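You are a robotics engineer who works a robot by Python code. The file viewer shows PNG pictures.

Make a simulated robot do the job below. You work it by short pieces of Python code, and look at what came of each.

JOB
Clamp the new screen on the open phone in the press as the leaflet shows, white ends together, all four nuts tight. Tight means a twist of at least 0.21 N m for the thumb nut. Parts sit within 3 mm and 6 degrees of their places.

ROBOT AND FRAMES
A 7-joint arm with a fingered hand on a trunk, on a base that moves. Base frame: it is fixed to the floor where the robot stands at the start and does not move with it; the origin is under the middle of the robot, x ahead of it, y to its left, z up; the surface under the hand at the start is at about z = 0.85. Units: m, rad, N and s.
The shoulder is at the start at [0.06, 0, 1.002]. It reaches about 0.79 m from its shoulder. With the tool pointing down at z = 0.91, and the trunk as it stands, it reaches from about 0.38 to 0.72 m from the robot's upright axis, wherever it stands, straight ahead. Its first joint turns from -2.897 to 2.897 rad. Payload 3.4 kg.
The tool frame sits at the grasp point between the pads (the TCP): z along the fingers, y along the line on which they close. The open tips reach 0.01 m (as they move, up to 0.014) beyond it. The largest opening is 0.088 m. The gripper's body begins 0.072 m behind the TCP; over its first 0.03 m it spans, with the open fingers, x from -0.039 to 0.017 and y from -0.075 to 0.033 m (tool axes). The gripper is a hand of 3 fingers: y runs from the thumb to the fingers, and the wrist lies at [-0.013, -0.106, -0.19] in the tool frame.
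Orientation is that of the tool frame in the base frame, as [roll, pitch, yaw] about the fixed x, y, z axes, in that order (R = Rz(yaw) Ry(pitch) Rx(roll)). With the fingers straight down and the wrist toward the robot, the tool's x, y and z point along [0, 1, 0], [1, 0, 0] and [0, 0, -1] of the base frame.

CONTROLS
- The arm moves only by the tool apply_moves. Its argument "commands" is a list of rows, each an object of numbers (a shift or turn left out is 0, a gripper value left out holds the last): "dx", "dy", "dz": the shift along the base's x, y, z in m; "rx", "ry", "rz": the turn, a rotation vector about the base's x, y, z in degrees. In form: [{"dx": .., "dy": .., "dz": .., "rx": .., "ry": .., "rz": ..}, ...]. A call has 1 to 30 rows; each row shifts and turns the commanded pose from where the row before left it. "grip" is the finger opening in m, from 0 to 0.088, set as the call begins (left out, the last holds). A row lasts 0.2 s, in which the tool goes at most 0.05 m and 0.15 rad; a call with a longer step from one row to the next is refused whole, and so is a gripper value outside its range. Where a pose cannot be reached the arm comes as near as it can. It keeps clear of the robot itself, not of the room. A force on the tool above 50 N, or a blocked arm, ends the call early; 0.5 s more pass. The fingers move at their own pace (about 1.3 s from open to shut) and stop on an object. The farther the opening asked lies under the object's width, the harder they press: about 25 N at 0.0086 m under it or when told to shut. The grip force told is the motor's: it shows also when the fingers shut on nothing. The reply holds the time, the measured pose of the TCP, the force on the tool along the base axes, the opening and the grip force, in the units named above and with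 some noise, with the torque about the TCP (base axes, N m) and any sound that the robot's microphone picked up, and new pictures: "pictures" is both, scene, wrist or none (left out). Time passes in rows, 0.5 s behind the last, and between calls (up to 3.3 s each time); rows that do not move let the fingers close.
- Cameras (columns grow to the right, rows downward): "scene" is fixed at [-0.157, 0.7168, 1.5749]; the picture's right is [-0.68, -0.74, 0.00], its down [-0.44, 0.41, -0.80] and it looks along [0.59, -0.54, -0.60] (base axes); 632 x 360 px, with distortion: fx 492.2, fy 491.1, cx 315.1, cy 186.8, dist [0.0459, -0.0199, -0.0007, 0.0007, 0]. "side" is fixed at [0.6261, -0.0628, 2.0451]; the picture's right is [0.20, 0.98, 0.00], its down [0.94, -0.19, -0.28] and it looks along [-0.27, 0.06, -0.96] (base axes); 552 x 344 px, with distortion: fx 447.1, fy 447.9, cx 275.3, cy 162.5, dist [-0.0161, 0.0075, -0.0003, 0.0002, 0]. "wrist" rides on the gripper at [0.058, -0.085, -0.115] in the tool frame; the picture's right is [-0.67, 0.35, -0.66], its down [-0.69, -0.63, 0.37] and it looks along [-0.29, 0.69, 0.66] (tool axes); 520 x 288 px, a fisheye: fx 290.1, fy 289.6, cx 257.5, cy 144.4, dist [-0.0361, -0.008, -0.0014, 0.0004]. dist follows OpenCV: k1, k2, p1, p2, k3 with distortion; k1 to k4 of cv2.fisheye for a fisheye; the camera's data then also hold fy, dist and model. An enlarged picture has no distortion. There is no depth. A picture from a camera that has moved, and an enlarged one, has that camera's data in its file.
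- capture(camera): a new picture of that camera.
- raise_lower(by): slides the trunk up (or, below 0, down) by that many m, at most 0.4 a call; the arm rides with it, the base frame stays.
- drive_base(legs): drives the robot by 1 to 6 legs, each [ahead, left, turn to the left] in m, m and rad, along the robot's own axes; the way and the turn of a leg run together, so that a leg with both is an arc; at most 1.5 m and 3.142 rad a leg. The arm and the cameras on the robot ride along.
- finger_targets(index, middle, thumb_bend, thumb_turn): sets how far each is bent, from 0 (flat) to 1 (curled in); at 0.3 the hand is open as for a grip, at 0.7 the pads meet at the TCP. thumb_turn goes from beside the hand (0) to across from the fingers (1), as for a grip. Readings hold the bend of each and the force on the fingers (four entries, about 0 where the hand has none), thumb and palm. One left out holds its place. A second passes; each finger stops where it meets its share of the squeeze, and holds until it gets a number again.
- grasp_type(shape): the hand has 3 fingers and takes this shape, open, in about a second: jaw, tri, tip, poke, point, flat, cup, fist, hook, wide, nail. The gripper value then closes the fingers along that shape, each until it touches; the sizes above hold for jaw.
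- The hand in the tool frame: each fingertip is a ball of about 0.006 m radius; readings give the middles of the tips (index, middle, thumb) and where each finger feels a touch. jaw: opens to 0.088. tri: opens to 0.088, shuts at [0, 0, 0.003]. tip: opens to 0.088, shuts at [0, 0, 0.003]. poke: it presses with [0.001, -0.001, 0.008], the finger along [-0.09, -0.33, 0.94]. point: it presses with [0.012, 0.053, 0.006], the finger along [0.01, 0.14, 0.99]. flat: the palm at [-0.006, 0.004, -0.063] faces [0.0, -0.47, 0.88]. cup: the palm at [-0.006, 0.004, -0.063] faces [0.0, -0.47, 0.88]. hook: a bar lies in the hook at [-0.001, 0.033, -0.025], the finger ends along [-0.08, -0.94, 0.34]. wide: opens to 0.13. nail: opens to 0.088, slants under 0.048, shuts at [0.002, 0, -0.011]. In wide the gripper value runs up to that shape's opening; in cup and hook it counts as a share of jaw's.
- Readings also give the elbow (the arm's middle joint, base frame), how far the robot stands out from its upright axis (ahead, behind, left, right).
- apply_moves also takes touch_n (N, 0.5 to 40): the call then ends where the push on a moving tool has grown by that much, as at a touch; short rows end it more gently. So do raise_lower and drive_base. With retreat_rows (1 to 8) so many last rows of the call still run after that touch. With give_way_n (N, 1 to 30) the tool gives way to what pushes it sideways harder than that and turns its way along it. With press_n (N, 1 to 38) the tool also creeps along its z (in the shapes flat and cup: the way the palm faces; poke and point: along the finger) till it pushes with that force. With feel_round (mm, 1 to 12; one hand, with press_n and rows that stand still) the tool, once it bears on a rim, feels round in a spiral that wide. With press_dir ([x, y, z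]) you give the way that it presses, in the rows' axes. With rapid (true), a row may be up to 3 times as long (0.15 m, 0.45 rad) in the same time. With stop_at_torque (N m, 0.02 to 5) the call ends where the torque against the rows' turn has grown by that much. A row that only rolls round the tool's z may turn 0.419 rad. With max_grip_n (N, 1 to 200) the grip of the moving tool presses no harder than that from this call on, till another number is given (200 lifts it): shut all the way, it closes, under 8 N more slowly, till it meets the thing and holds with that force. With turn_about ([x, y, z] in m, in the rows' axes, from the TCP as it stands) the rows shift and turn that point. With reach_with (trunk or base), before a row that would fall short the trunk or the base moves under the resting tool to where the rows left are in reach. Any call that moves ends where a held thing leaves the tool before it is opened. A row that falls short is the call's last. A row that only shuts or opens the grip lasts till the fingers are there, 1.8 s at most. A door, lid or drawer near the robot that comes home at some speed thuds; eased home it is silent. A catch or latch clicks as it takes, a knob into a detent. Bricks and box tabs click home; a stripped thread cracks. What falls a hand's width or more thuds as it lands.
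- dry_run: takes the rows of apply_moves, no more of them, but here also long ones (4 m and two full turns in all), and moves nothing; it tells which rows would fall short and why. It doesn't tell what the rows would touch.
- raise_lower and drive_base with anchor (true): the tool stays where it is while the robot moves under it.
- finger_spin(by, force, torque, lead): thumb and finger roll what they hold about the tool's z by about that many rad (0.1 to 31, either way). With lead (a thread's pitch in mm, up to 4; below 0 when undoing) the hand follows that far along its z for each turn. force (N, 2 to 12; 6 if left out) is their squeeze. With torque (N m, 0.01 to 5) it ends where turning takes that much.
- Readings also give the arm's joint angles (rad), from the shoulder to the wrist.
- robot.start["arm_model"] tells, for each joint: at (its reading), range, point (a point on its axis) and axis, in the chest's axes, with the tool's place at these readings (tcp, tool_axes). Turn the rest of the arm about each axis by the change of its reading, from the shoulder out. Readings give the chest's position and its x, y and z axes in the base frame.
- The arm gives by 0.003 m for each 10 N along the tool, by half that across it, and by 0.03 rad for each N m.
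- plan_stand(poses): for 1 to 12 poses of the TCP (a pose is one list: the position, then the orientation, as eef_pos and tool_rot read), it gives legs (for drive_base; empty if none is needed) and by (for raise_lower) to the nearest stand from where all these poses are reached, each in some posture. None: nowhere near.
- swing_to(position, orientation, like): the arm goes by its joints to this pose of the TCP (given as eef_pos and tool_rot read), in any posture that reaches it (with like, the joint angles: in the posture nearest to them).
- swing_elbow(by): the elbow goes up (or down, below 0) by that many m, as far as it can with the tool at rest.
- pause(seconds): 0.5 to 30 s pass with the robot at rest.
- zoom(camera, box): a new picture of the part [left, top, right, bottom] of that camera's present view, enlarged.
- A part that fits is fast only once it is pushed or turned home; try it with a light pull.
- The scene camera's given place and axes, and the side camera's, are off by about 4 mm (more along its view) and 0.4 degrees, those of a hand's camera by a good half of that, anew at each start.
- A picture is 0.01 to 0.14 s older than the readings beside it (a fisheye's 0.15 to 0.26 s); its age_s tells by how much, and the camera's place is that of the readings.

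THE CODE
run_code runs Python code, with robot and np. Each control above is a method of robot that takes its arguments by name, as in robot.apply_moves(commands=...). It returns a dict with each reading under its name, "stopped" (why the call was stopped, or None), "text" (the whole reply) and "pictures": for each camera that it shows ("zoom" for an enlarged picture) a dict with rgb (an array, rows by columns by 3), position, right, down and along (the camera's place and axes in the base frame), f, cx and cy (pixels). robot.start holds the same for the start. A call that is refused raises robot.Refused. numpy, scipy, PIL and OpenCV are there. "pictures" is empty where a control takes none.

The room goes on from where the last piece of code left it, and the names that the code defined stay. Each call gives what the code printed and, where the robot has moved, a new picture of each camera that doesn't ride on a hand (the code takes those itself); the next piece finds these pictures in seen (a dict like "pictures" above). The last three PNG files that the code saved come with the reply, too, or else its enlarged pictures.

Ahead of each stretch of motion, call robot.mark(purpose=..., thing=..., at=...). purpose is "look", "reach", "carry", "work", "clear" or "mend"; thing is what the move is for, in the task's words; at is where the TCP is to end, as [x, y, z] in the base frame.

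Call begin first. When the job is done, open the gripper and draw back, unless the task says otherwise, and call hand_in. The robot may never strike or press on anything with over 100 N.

Request:
begin()

```text
The code runs in /workdir/runs/start0.
time_s: 0.0
eef_pos: [0.4587, 0.0828, 1.1726]
tool_rot: [-3.141, -0.001, 1.57]
wrist_force: [-0.7, -0.7, 0.9]
wrist_torque: [0.01, 0.0, 0.02]
grip_width: 0.0874
grasp_force: 0.0
shape: jaw
bend: [0.3, 0.3, 0.3, 0.97]
finger forces: [0.1, 0.0, 0.0, 0.0, 0.0, 0.1]
fingertips: [[0.0044, 0.0492, 0.0018], [-0.0089, 0.05, 0.0022], [-0.0001, -0.0507, 0.0011]]
joint angles: [-0.021, -0.117, 0.187, 1.47, -0.117, 1.155, 0.227]
elbow: [0.0634, 0.0054, 1.2643]
trunk travel left (down, up): [-0.475, 0.115]
robot x, y, heading: [-0.0014, -0.0016, -0.004]
stands out: [0.522, 0.245, 0.239, 0.236]
chest position: [-0.0012, 0.0002, 1.0014]
chest axes: [[1.0, 0.0, 0.0005], [0.0, 1.0, -0.0006], [-0.0005, 0.0006, 1.0]]
at 0 s; pictures: scene, side
```

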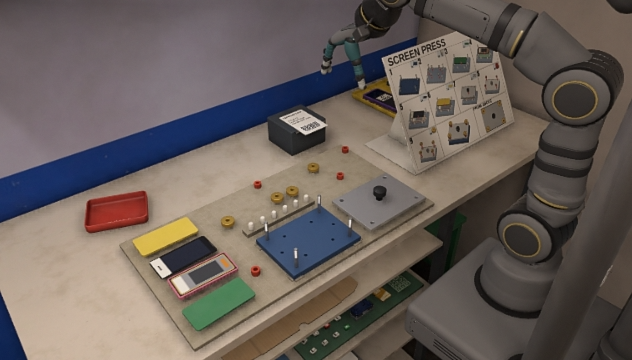

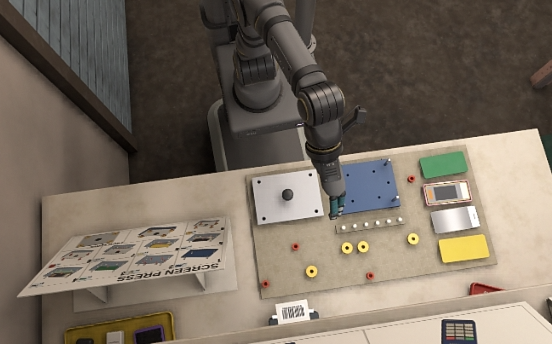

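```python
from PIL import Image
import os, json
print(robot.start.keys())
print(robot.start['arm_model'])
def save(p,name):
    Image.fromarray(p['rgb']).save(name)
r=robot.zoom(camera='scene',box=[375,25,525,180]); z1=r['pictures']['zoom']; print(z1['rgb'].shape, {k:v for k,v in z1.items() if k!='rgb'}); print(r['text'])
save(z1,'leaflet.png')
r=robot.zoom(camera='side',box=[10,205,240,310]); z2=r['pictures']['zoom']; save(z2,'leaflet_side.png')
```

```text
dict_keys(['stopped', 'text', 'time_s', 'eef_pos', 'tool_rot', 'wrist_force', 'wrist_torque', 'grip_width', 'grasp_force', 'shape', 'bend', 'finger forces', 'fingertips', 'joint angles', 'elbow', 'trunk travel left (down, up)', 'robot x, y, heading', 'stands out', 'chest position', 'chest axes', 'pictures', 'arm_model'])
{'at': [-0.02112, -0.11641, 0.18745, 1.46974, -0.11641, 1.15488, 0.22672], 'range': [[-2.86234, 2.86234], [-1.46608, 2.05949], [-2.56563, 2.56563], [0.03491, 2.56563], [-2.86234, 2.86234], [-2.00713, 2.00713], [-3.00197, 3.00197]], 'point': [[0.0604, -0.0005, -0.1532], [0.0605, -0.0006, 0.0003], [0.0515, -0.0009, 0.0779], [0.0637, 0.0056, 0.2629], [0.1513, 0.0252, 0.3175], [0.353, 0.0686, 0.3626], [0.3951, 0.0687, 0.3067]], 'axis': [[-0.0005, 0.0006, -1.0], [-0.021, 0.9998, 0.0007], [-0.1157, -0.0031, 0.9933], [-0.2057, 0.9784, -0.0209], [0.9551, 0.2054, 0.2135], [-0.1796, 0.9745, -0.1343], [0.6014, 0.0007, -0.7989]], 'slides': [False, False, False, False, False, False, False], 'tcp': [0.4589, 0.0815, 0.1728], 'tool_axes': [[0.0, 1.0, 0.0009], [1.0, 0.0, -0.0005], [-0.0005, 0.0009, -1.0]]}
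(357, 632, 3) {'position': array([-0.157 ,  0.7168,  1.5749]), 'right': array([-0.6767, -0.7362,  0.    ]), 'down': array([-0.4449,  0.409 , -0.7968]), 'along': array([ 0.5866, -0.5392, -0.6043]), 'f': 1139.2, 'cx': 6.1, 'cy': 373.0, 'age_s': 0.107}
2.31 times; it has an f, cx and cy of its own
at 0 s; pictures: leaflet.png, leaflet_side.png
```

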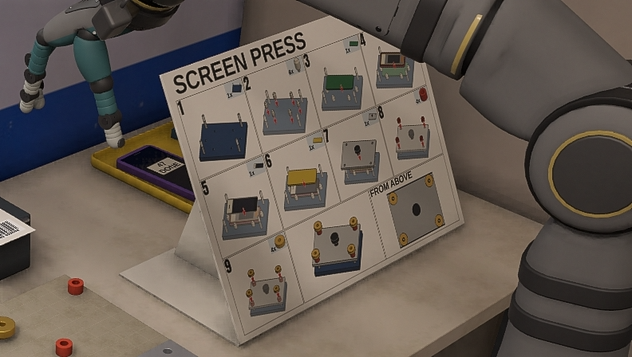

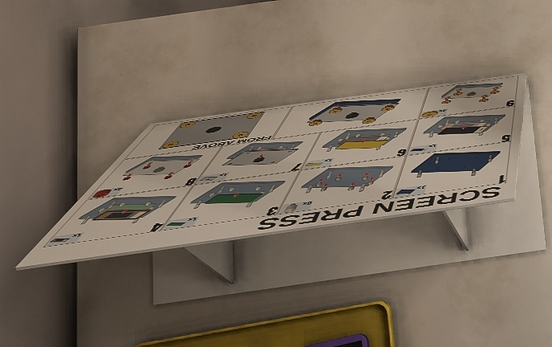

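```python
import cv2
def Z(cam,box,name=None,up=1):
    r=robot.zoom(camera=cam,box=box); z=r['pictures']['zoom']
    if name:
        im=Image.fromarray(z['rgb'])
        if up!=1: im=im.resize((int(im.width*up),int(im.height*up)),Image.LANCZOS)
        im.save(name)
    return z
a=Z('scene',[385,45,460,100],'l1.png',2)
b=Z('scene',[440,35,515,90],'l2.png',2)
c=Z('scene',[395,85,470,140],'l3.png',2)
print(a['f'],a['rgb'].shape)
```

```text
3205.3 (357, 632, 3)
at 0 s; pictures: l1.png, l2.png, l3.png
```

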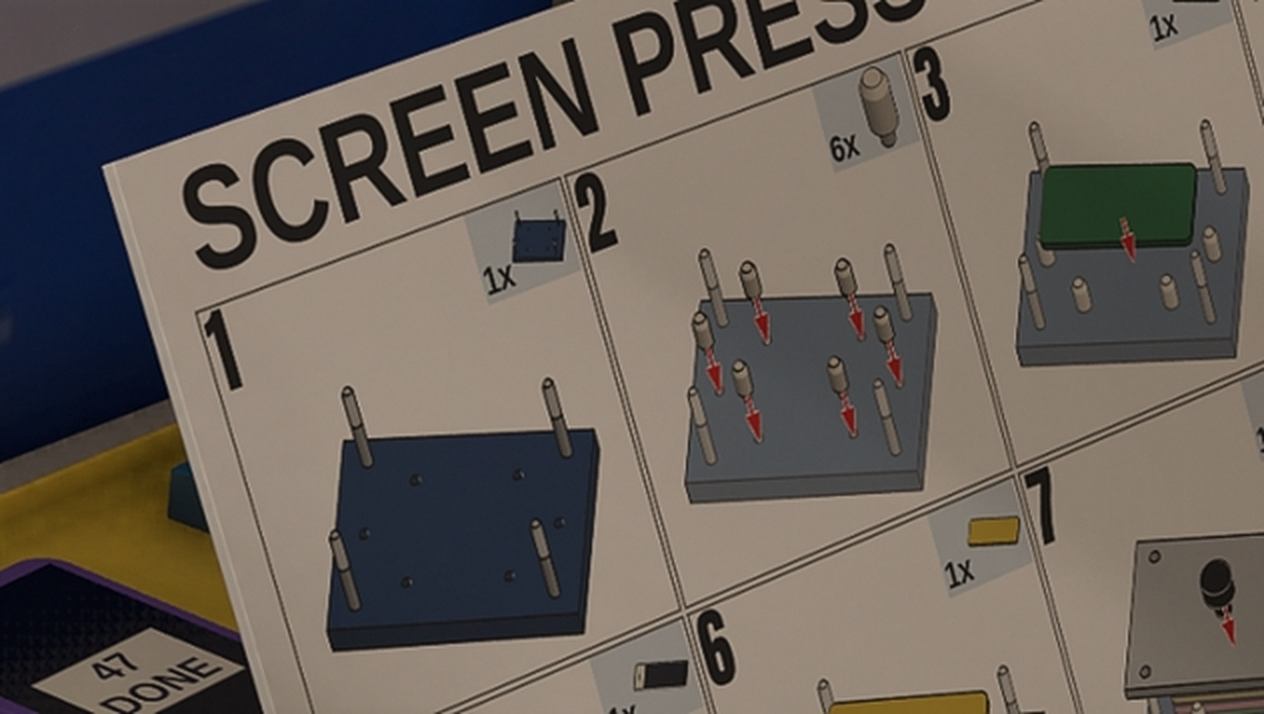

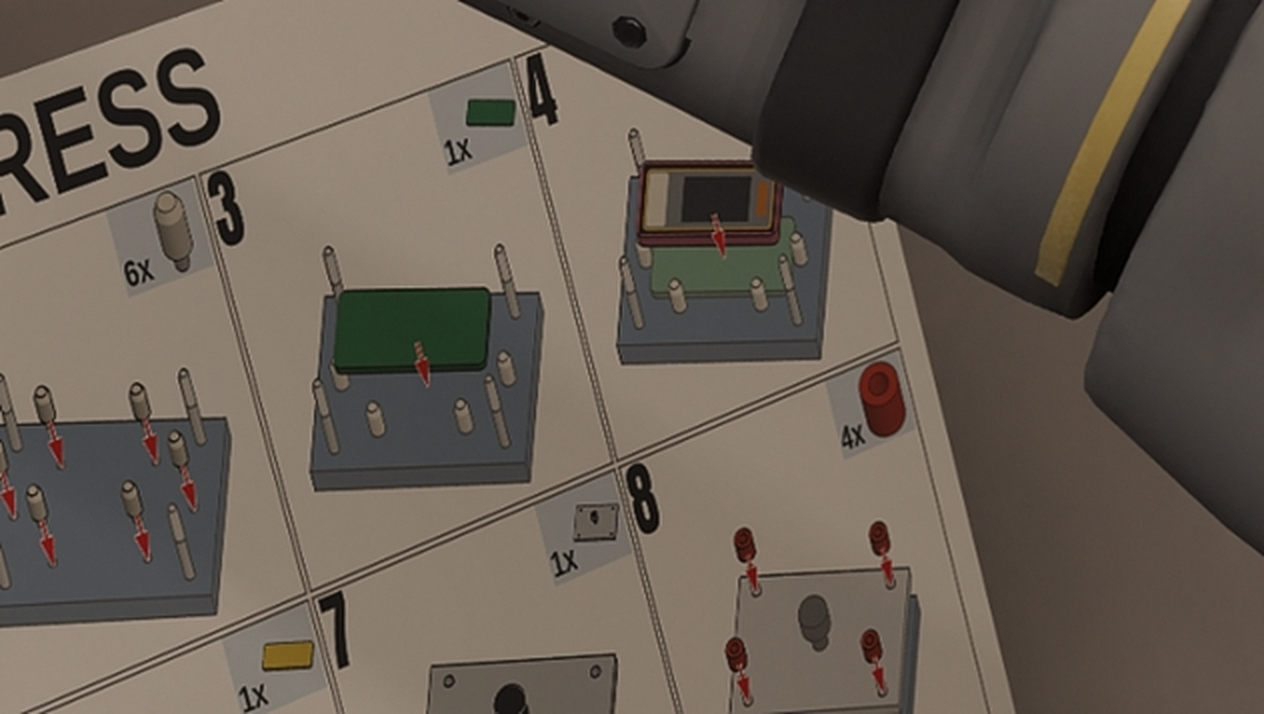

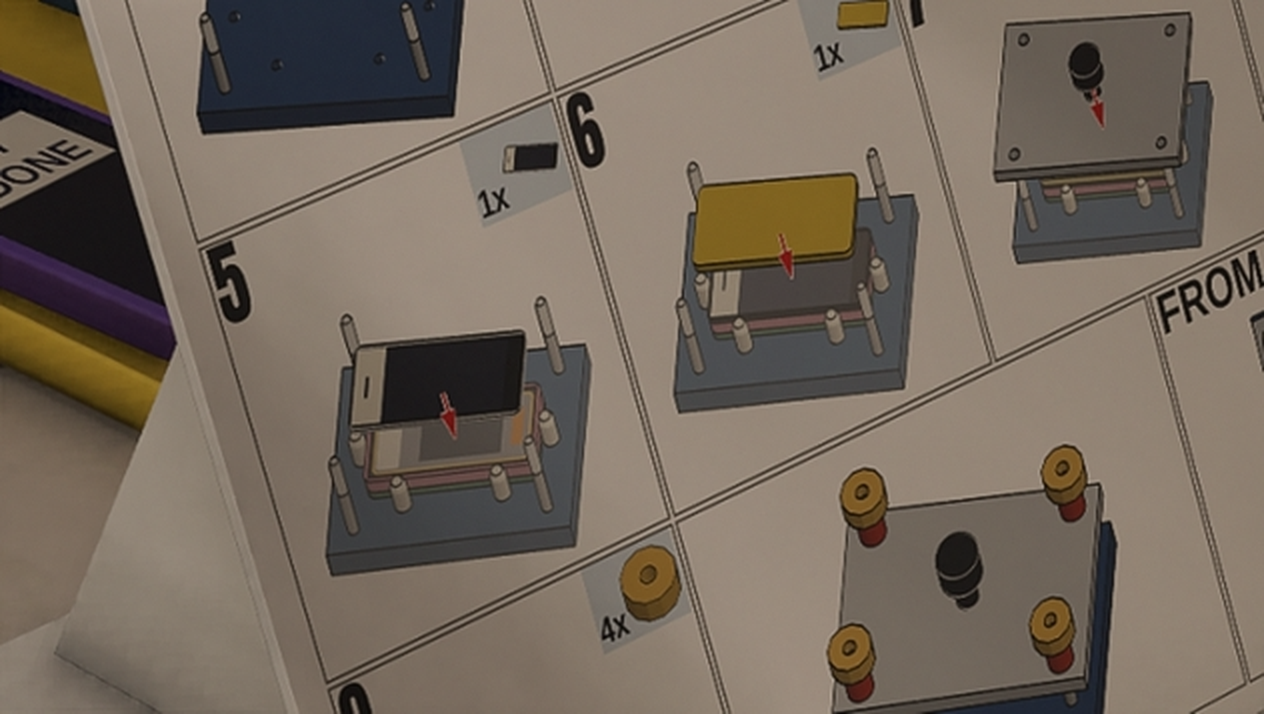

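```python
a=Z('scene',[405,115,480,170],'l1.png',2)
b=Z('scene',[450,80,525,140],'l2.png',2)
c=Z('scene',[110,130,450,350],'l3.png',2)
```

```text
at 0 s; pictures: l1.png, l2.png, l3.png
```

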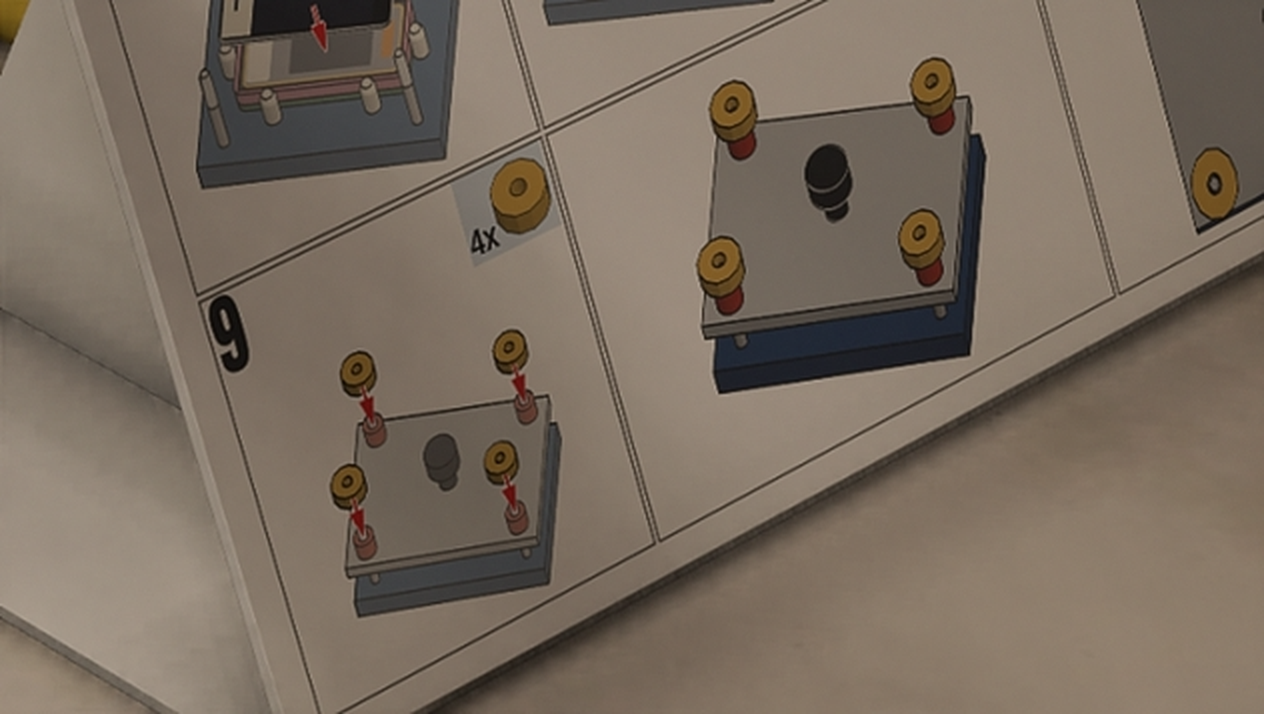

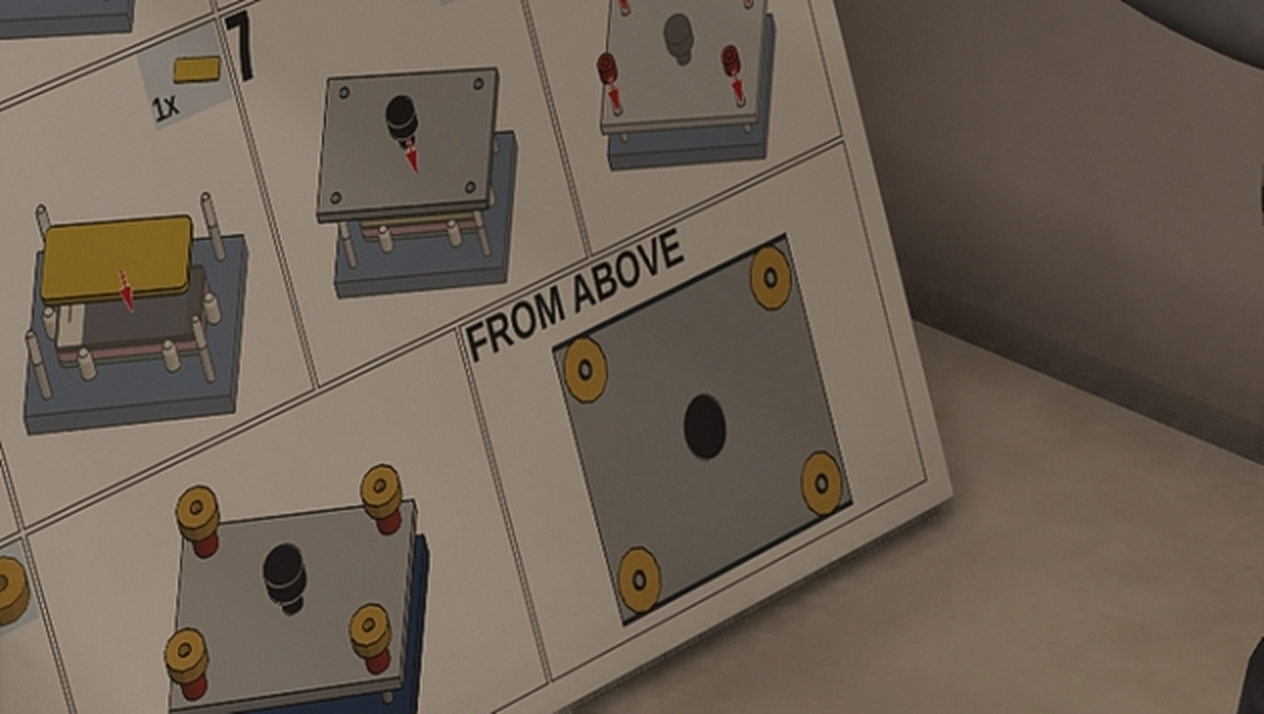

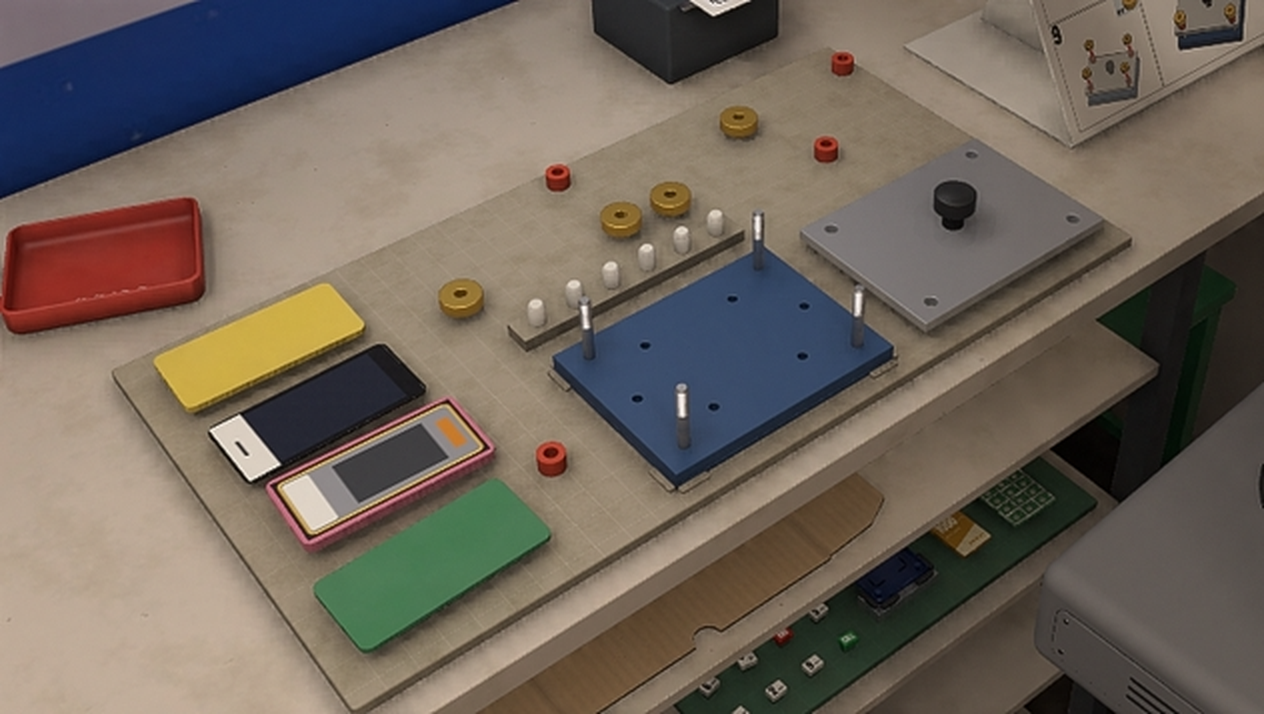

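```python
a=Z('side',[240,135,505,305],'l1.png',2)
b=Z('side',[325,150,420,245],'l2.png',2)
c=Z('scene',[235,180,370,285],'l3.png',2)
w=robot.capture(camera='wrist'); print({k:v for k,v in w['pictures']['wrist'].items() if k!='rgb'})
W0=w['pictures']['wrist']
```

```text
{'position': array([0.3723, 0.1417, 1.2893]), 'right': array([ 0.35  , -0.669 ,  0.6557]), 'down': array([-0.6284, -0.6868, -0.3653]), 'along': array([ 0.6947, -0.2842, -0.6607]), 'f': 290.1, 'cx': 257.5, 'cy': 144.4, 'fy': 289.6, 'dist': array([-0.0361, -0.008 , -0.0014,  0.0004]), 'model': 'fisheye', 'age_s': 0.191}
at 0 s; pictures: l1.png, l2.png, l3.png
```

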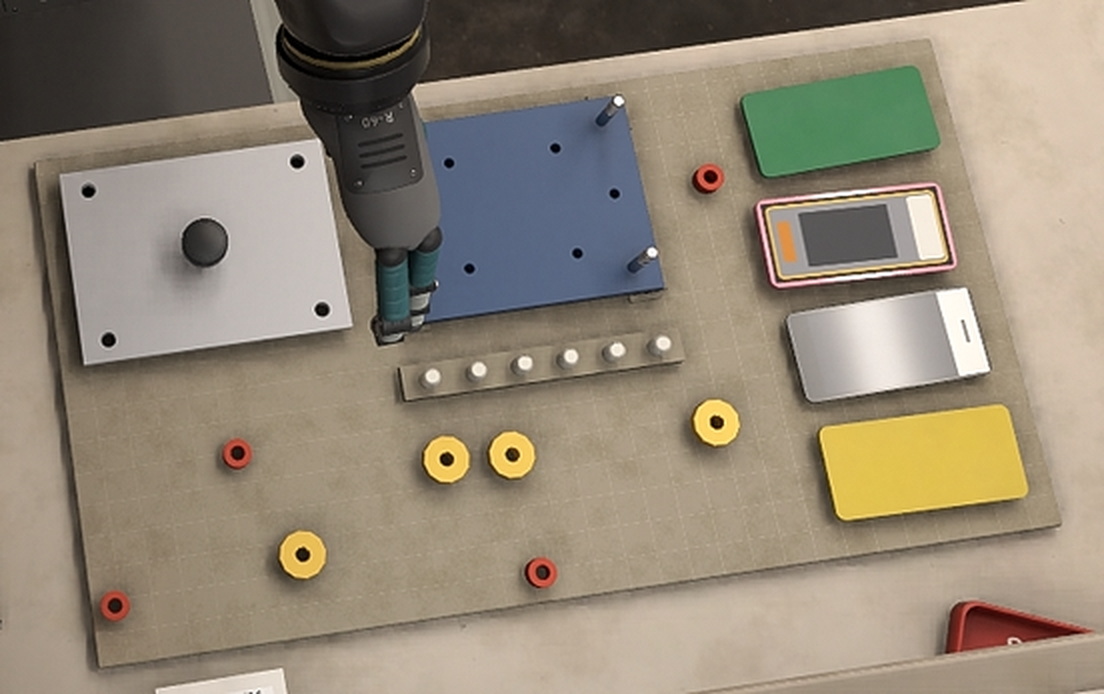

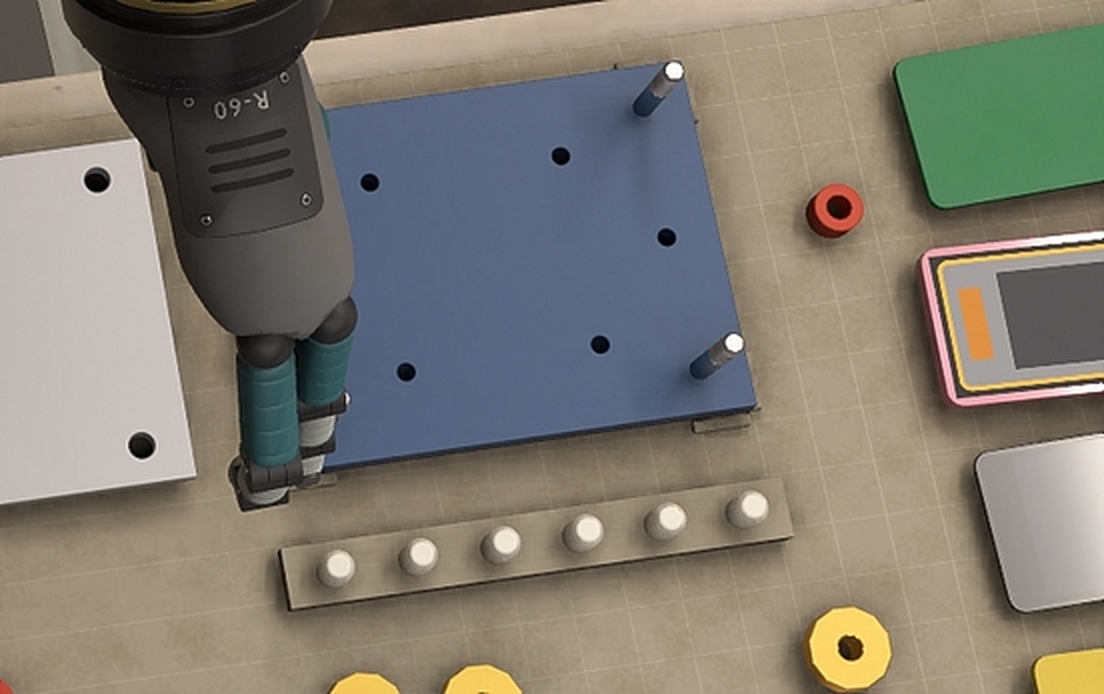

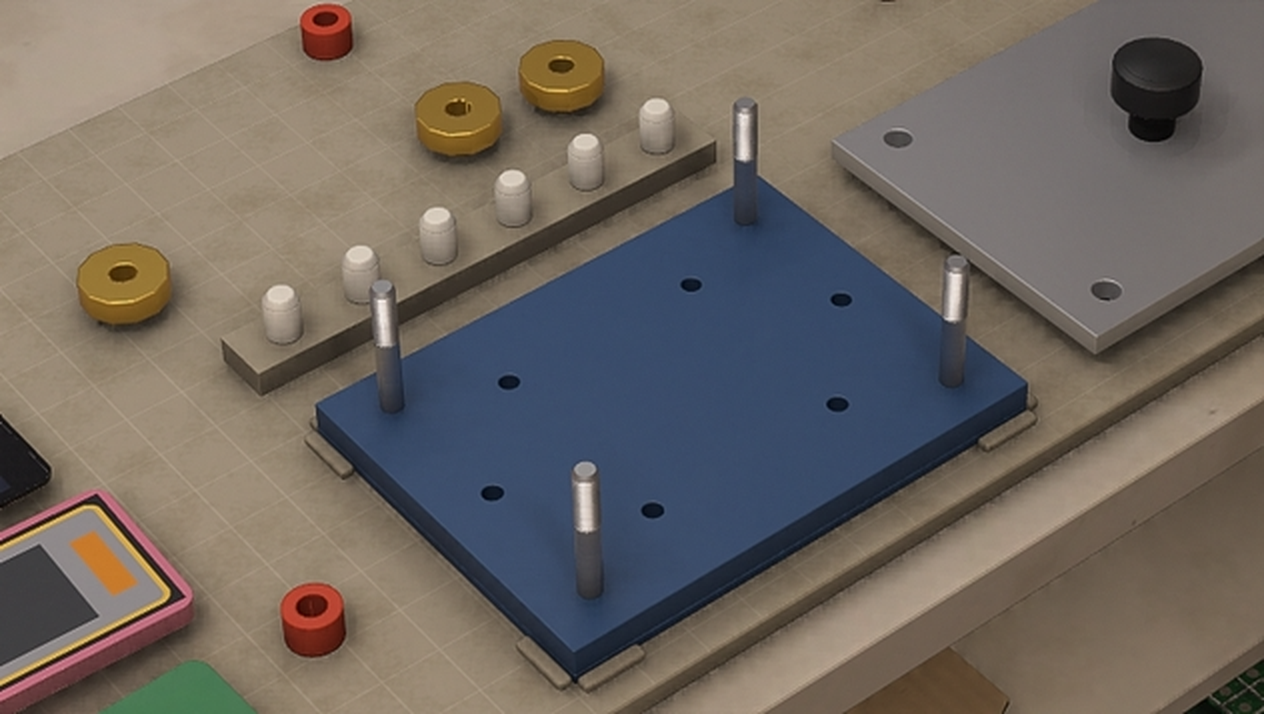

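```python
Image.fromarray(W0['rgb']).resize((1040,576),Image.LANCZOS).save('w.png')
def mosaic(cam,box,scale=6):
    # tiles zoomed, put in a common pinhole picture
    W,H={'scene':(632,360),'side':(552,344)}[cam]
    tw,th=W/scale,H/scale
    xs=np.arange(box[0],box[2],tw*0.85); ys=np.arange(box[1],box[3],th*0.85)
    tiles=[]
    for y in ys:
        for x in xs:
            x0=min(x,W-tw-1); y0=min(y,H-th-1)
            tiles.append(Z(cam,[float(x0),float(y0),float(x0+tw),float(y0+th)]))
    f=tiles[0]['f']
    lo=np.array([min(-t['cx']/t['f'] for t in tiles),min(-t['cy']/t['f'] for t in tiles)])
    hi=np.array([max((t['rgb'].shape[1]-t['cx'])/t['f'] for t in tiles),max((t['rgb'].shape[0]-t['cy'])/t['f'] for t in tiles)])
    w,h=((hi-lo)*f).astype(int); cx,cy=np.round(-lo*f)
    acc=np.zeros((h,w,3),np.float32); wt=np.zeros((h,w),np.float32)
    for t in tiles:
        s=f/t['f']; M=np.array([[s,0,cx-s*t['cx']],[0,s,cy-s*t['cy']]])
        hh,ww=t['rgb'].shape[:2]
        m=np.outer(np.minimum(np.arange(hh),hh-1-np.arange(hh)).clip(0,20),np.minimum(np.arange(ww),ww-1-np.arange(ww)).clip(0,20)).astype(np.float32)
        mm=cv2.warpAffine(m,M,(w,h))
        acc+=cv2.warpAffine(t['rgb'].astype(np.float32),M,(w,h),flags=cv2.INTER_CUBIC)*mm[...,None]; wt+=mm
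    out=dict(tiles[0]); out.update(rgb=(acc/np.maximum(wt,1e-6)[...,None]).clip(0,255).astype(np.uint8),f=f,cx=cx,cy=cy)
    return out
import time
t=time.time()
MS0=mosaic('scene',[115,135,440,345]); print(time.time()-t, MS0['rgb'].shape,MS0['f'],MS0['cx'],MS0['cy'])
MD0=mosaic('side',[243,140,500,300]); print(time.time()-t, MD0['rgb'].shape,MD0['f'],MD0['cx'],MD0['cy'])
save(MS0,'ms0.png'); save(MD0,'md0.png')
```

```text
16.71576762199402 (1331, 2223, 3) 2930.1 1190.0 309.0
28.38045907020569 (1227, 1858, 3) 2681.6 194.0 137.0
at 0 s; pictures: w.png, md0.png
```

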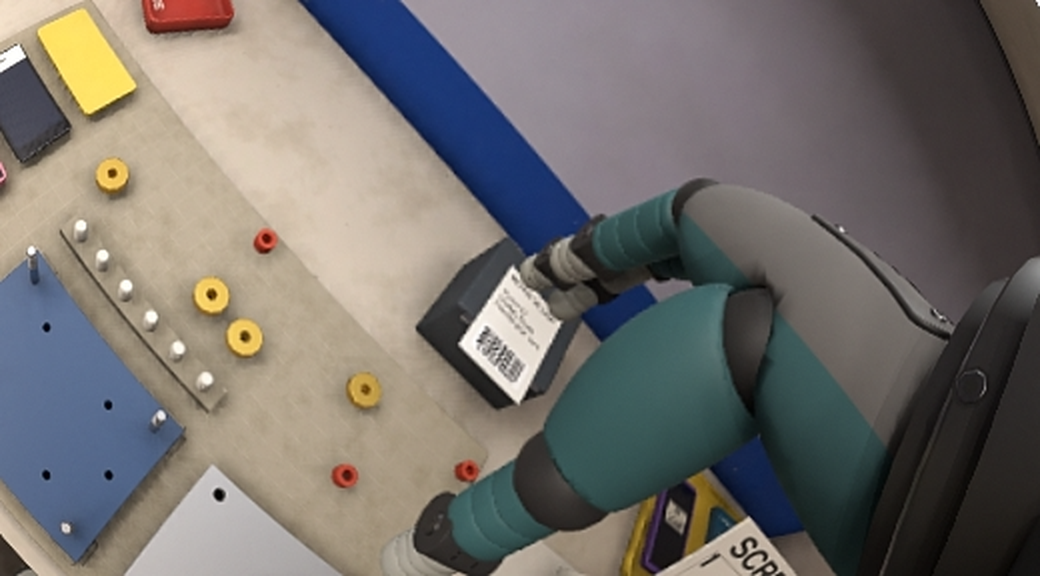

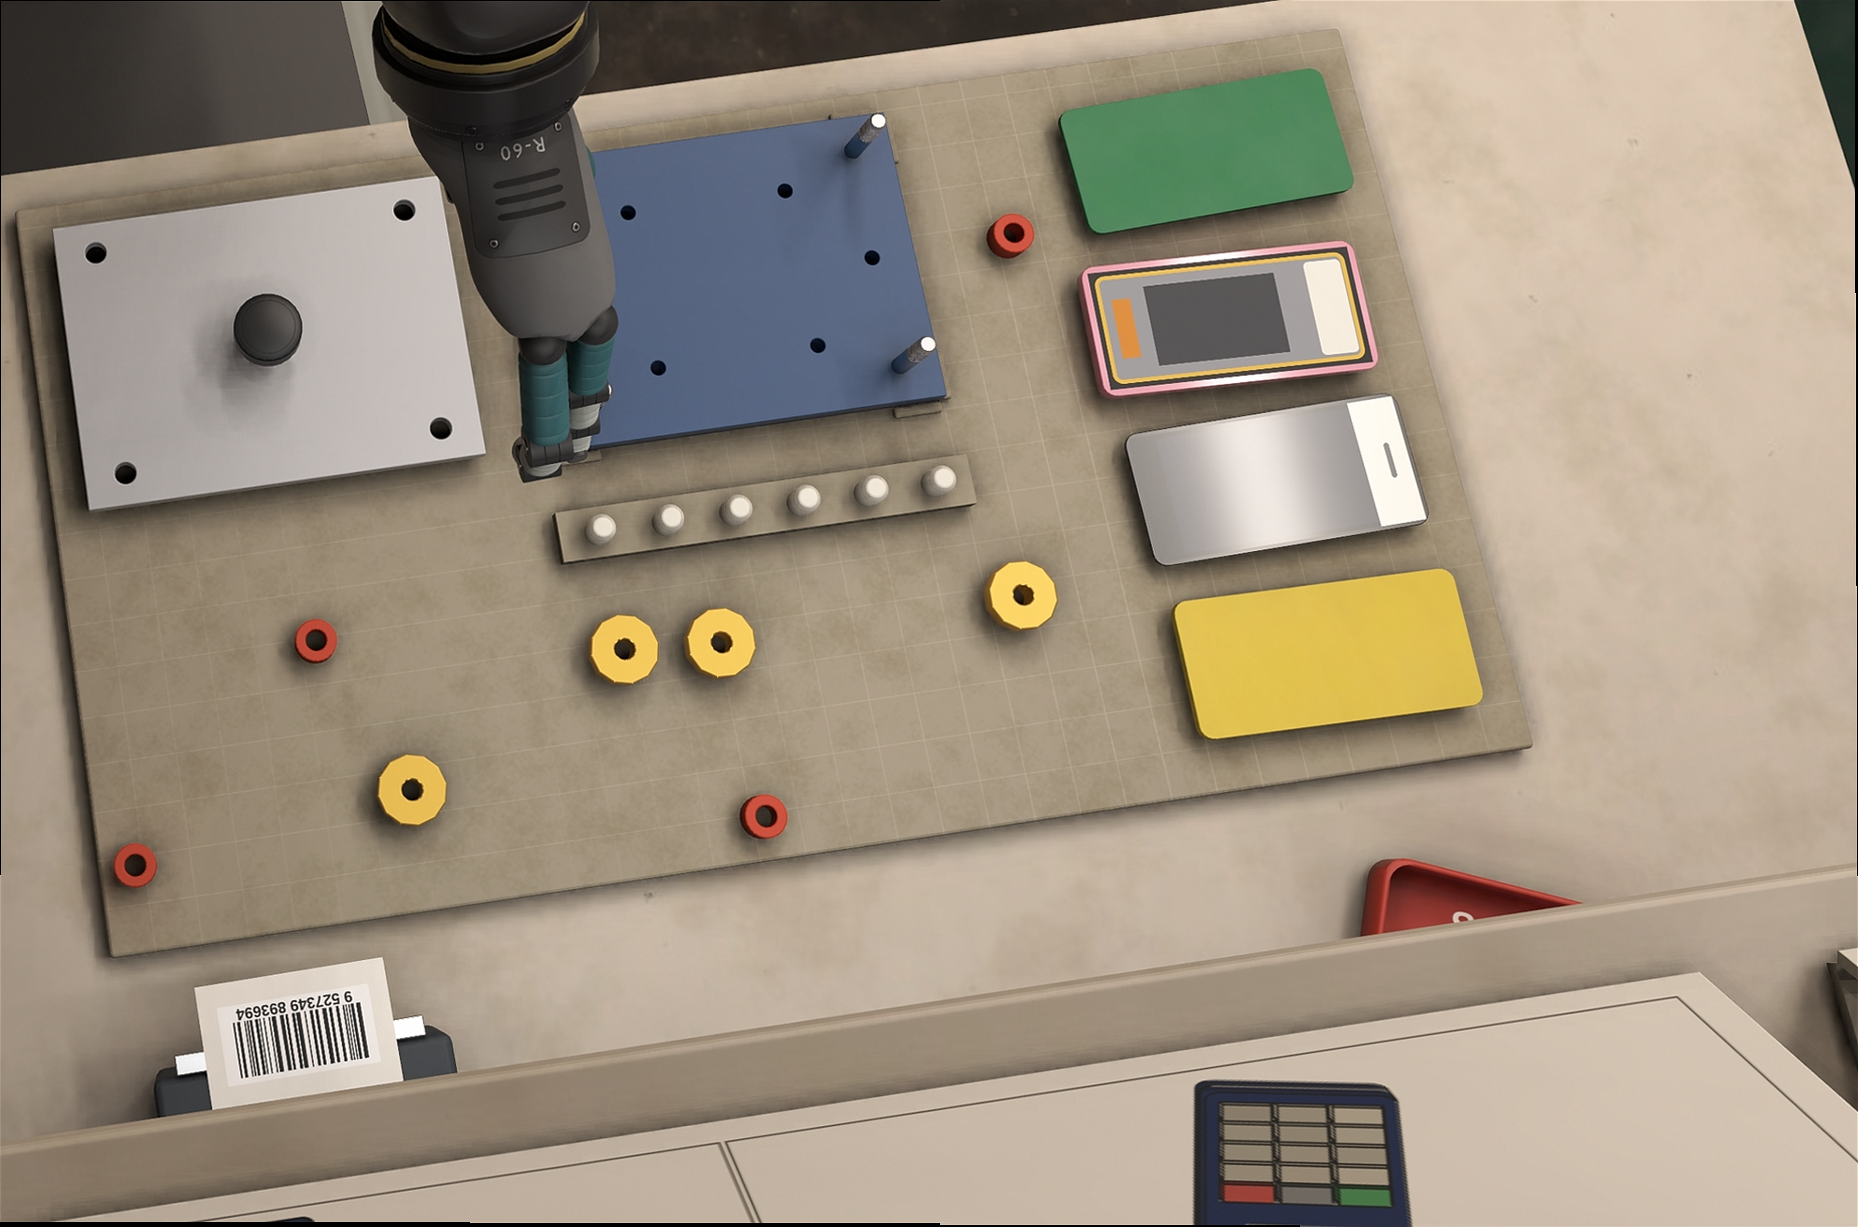

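View /workdir/runs/start0/ms0.png

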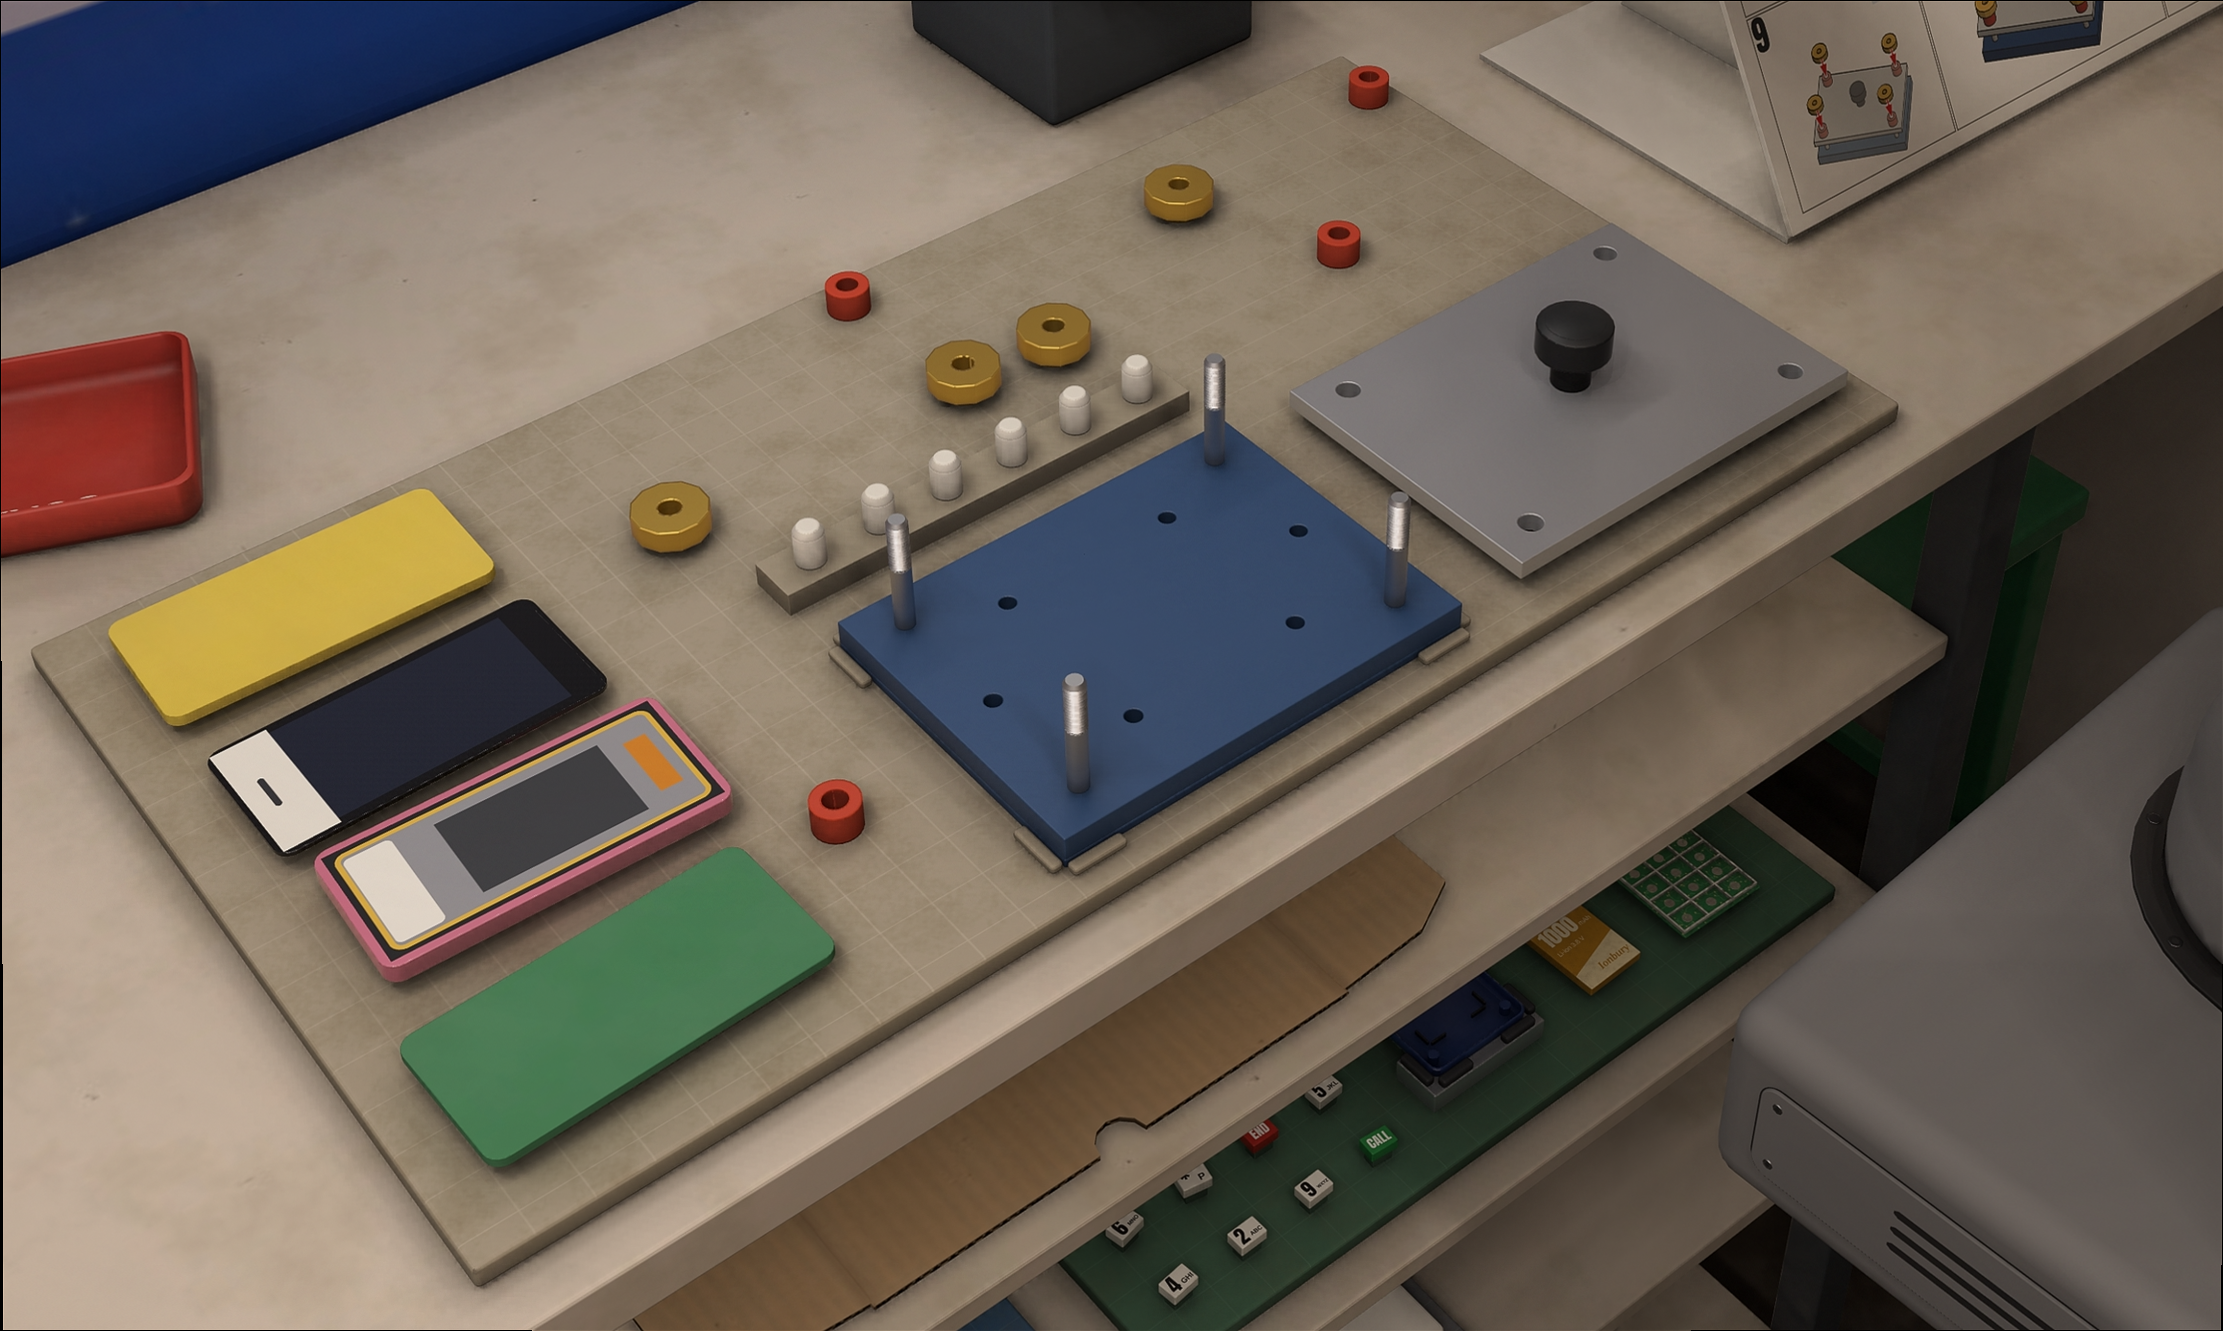

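```python
a=Z('wrist',[0,100,130,288],'l1.png',2); print({k:v for k,v in a.items() if k!='rgb'})
b=Z('wrist',[0,0,200,200],'l2.png',2); print({k:v for k,v in b.items() if k!='rgb'})
c=Z('scene',[300,20,405,100],'l3.png',2); print({k:v for k,v in c.items() if k!='rgb'})
```

```text
{'position': array([0.3723, 0.1417, 1.2893]), 'right': array([ 0.35  , -0.669 ,  0.6557]), 'down': array([-0.6284, -0.6868, -0.3653]), 'along': array([ 0.6947, -0.2842, -0.6607]), 'f': 458.8, 'cx': 739.5, 'cy': 106.3, 'age_s': 0.191}
{'position': array([0.3723, 0.1417, 1.2893]), 'right': array([ 0.35  , -0.669 ,  0.6557]), 'down': array([-0.6284, -0.6868, -0.3653]), 'along': array([ 0.6947, -0.2842, -0.6607]), 'f': 367.7, 'cx': 594.3, 'cy': 372.9, 'age_s': 0.191}
{'position': array([-0.157 ,  0.7168,  1.5749]), 'right': array([-0.6767, -0.7362,  0.    ]), 'down': array([-0.4449,  0.409 , -0.7968]), 'along': array([ 0.5866, -0.5392, -0.6043]), 'f': 2210.6, 'cx': 148.6, 'cy': 746.6, 'age_s': 0.107}
at 0 s; pictures: l1.png, l2.png, l3.png
```

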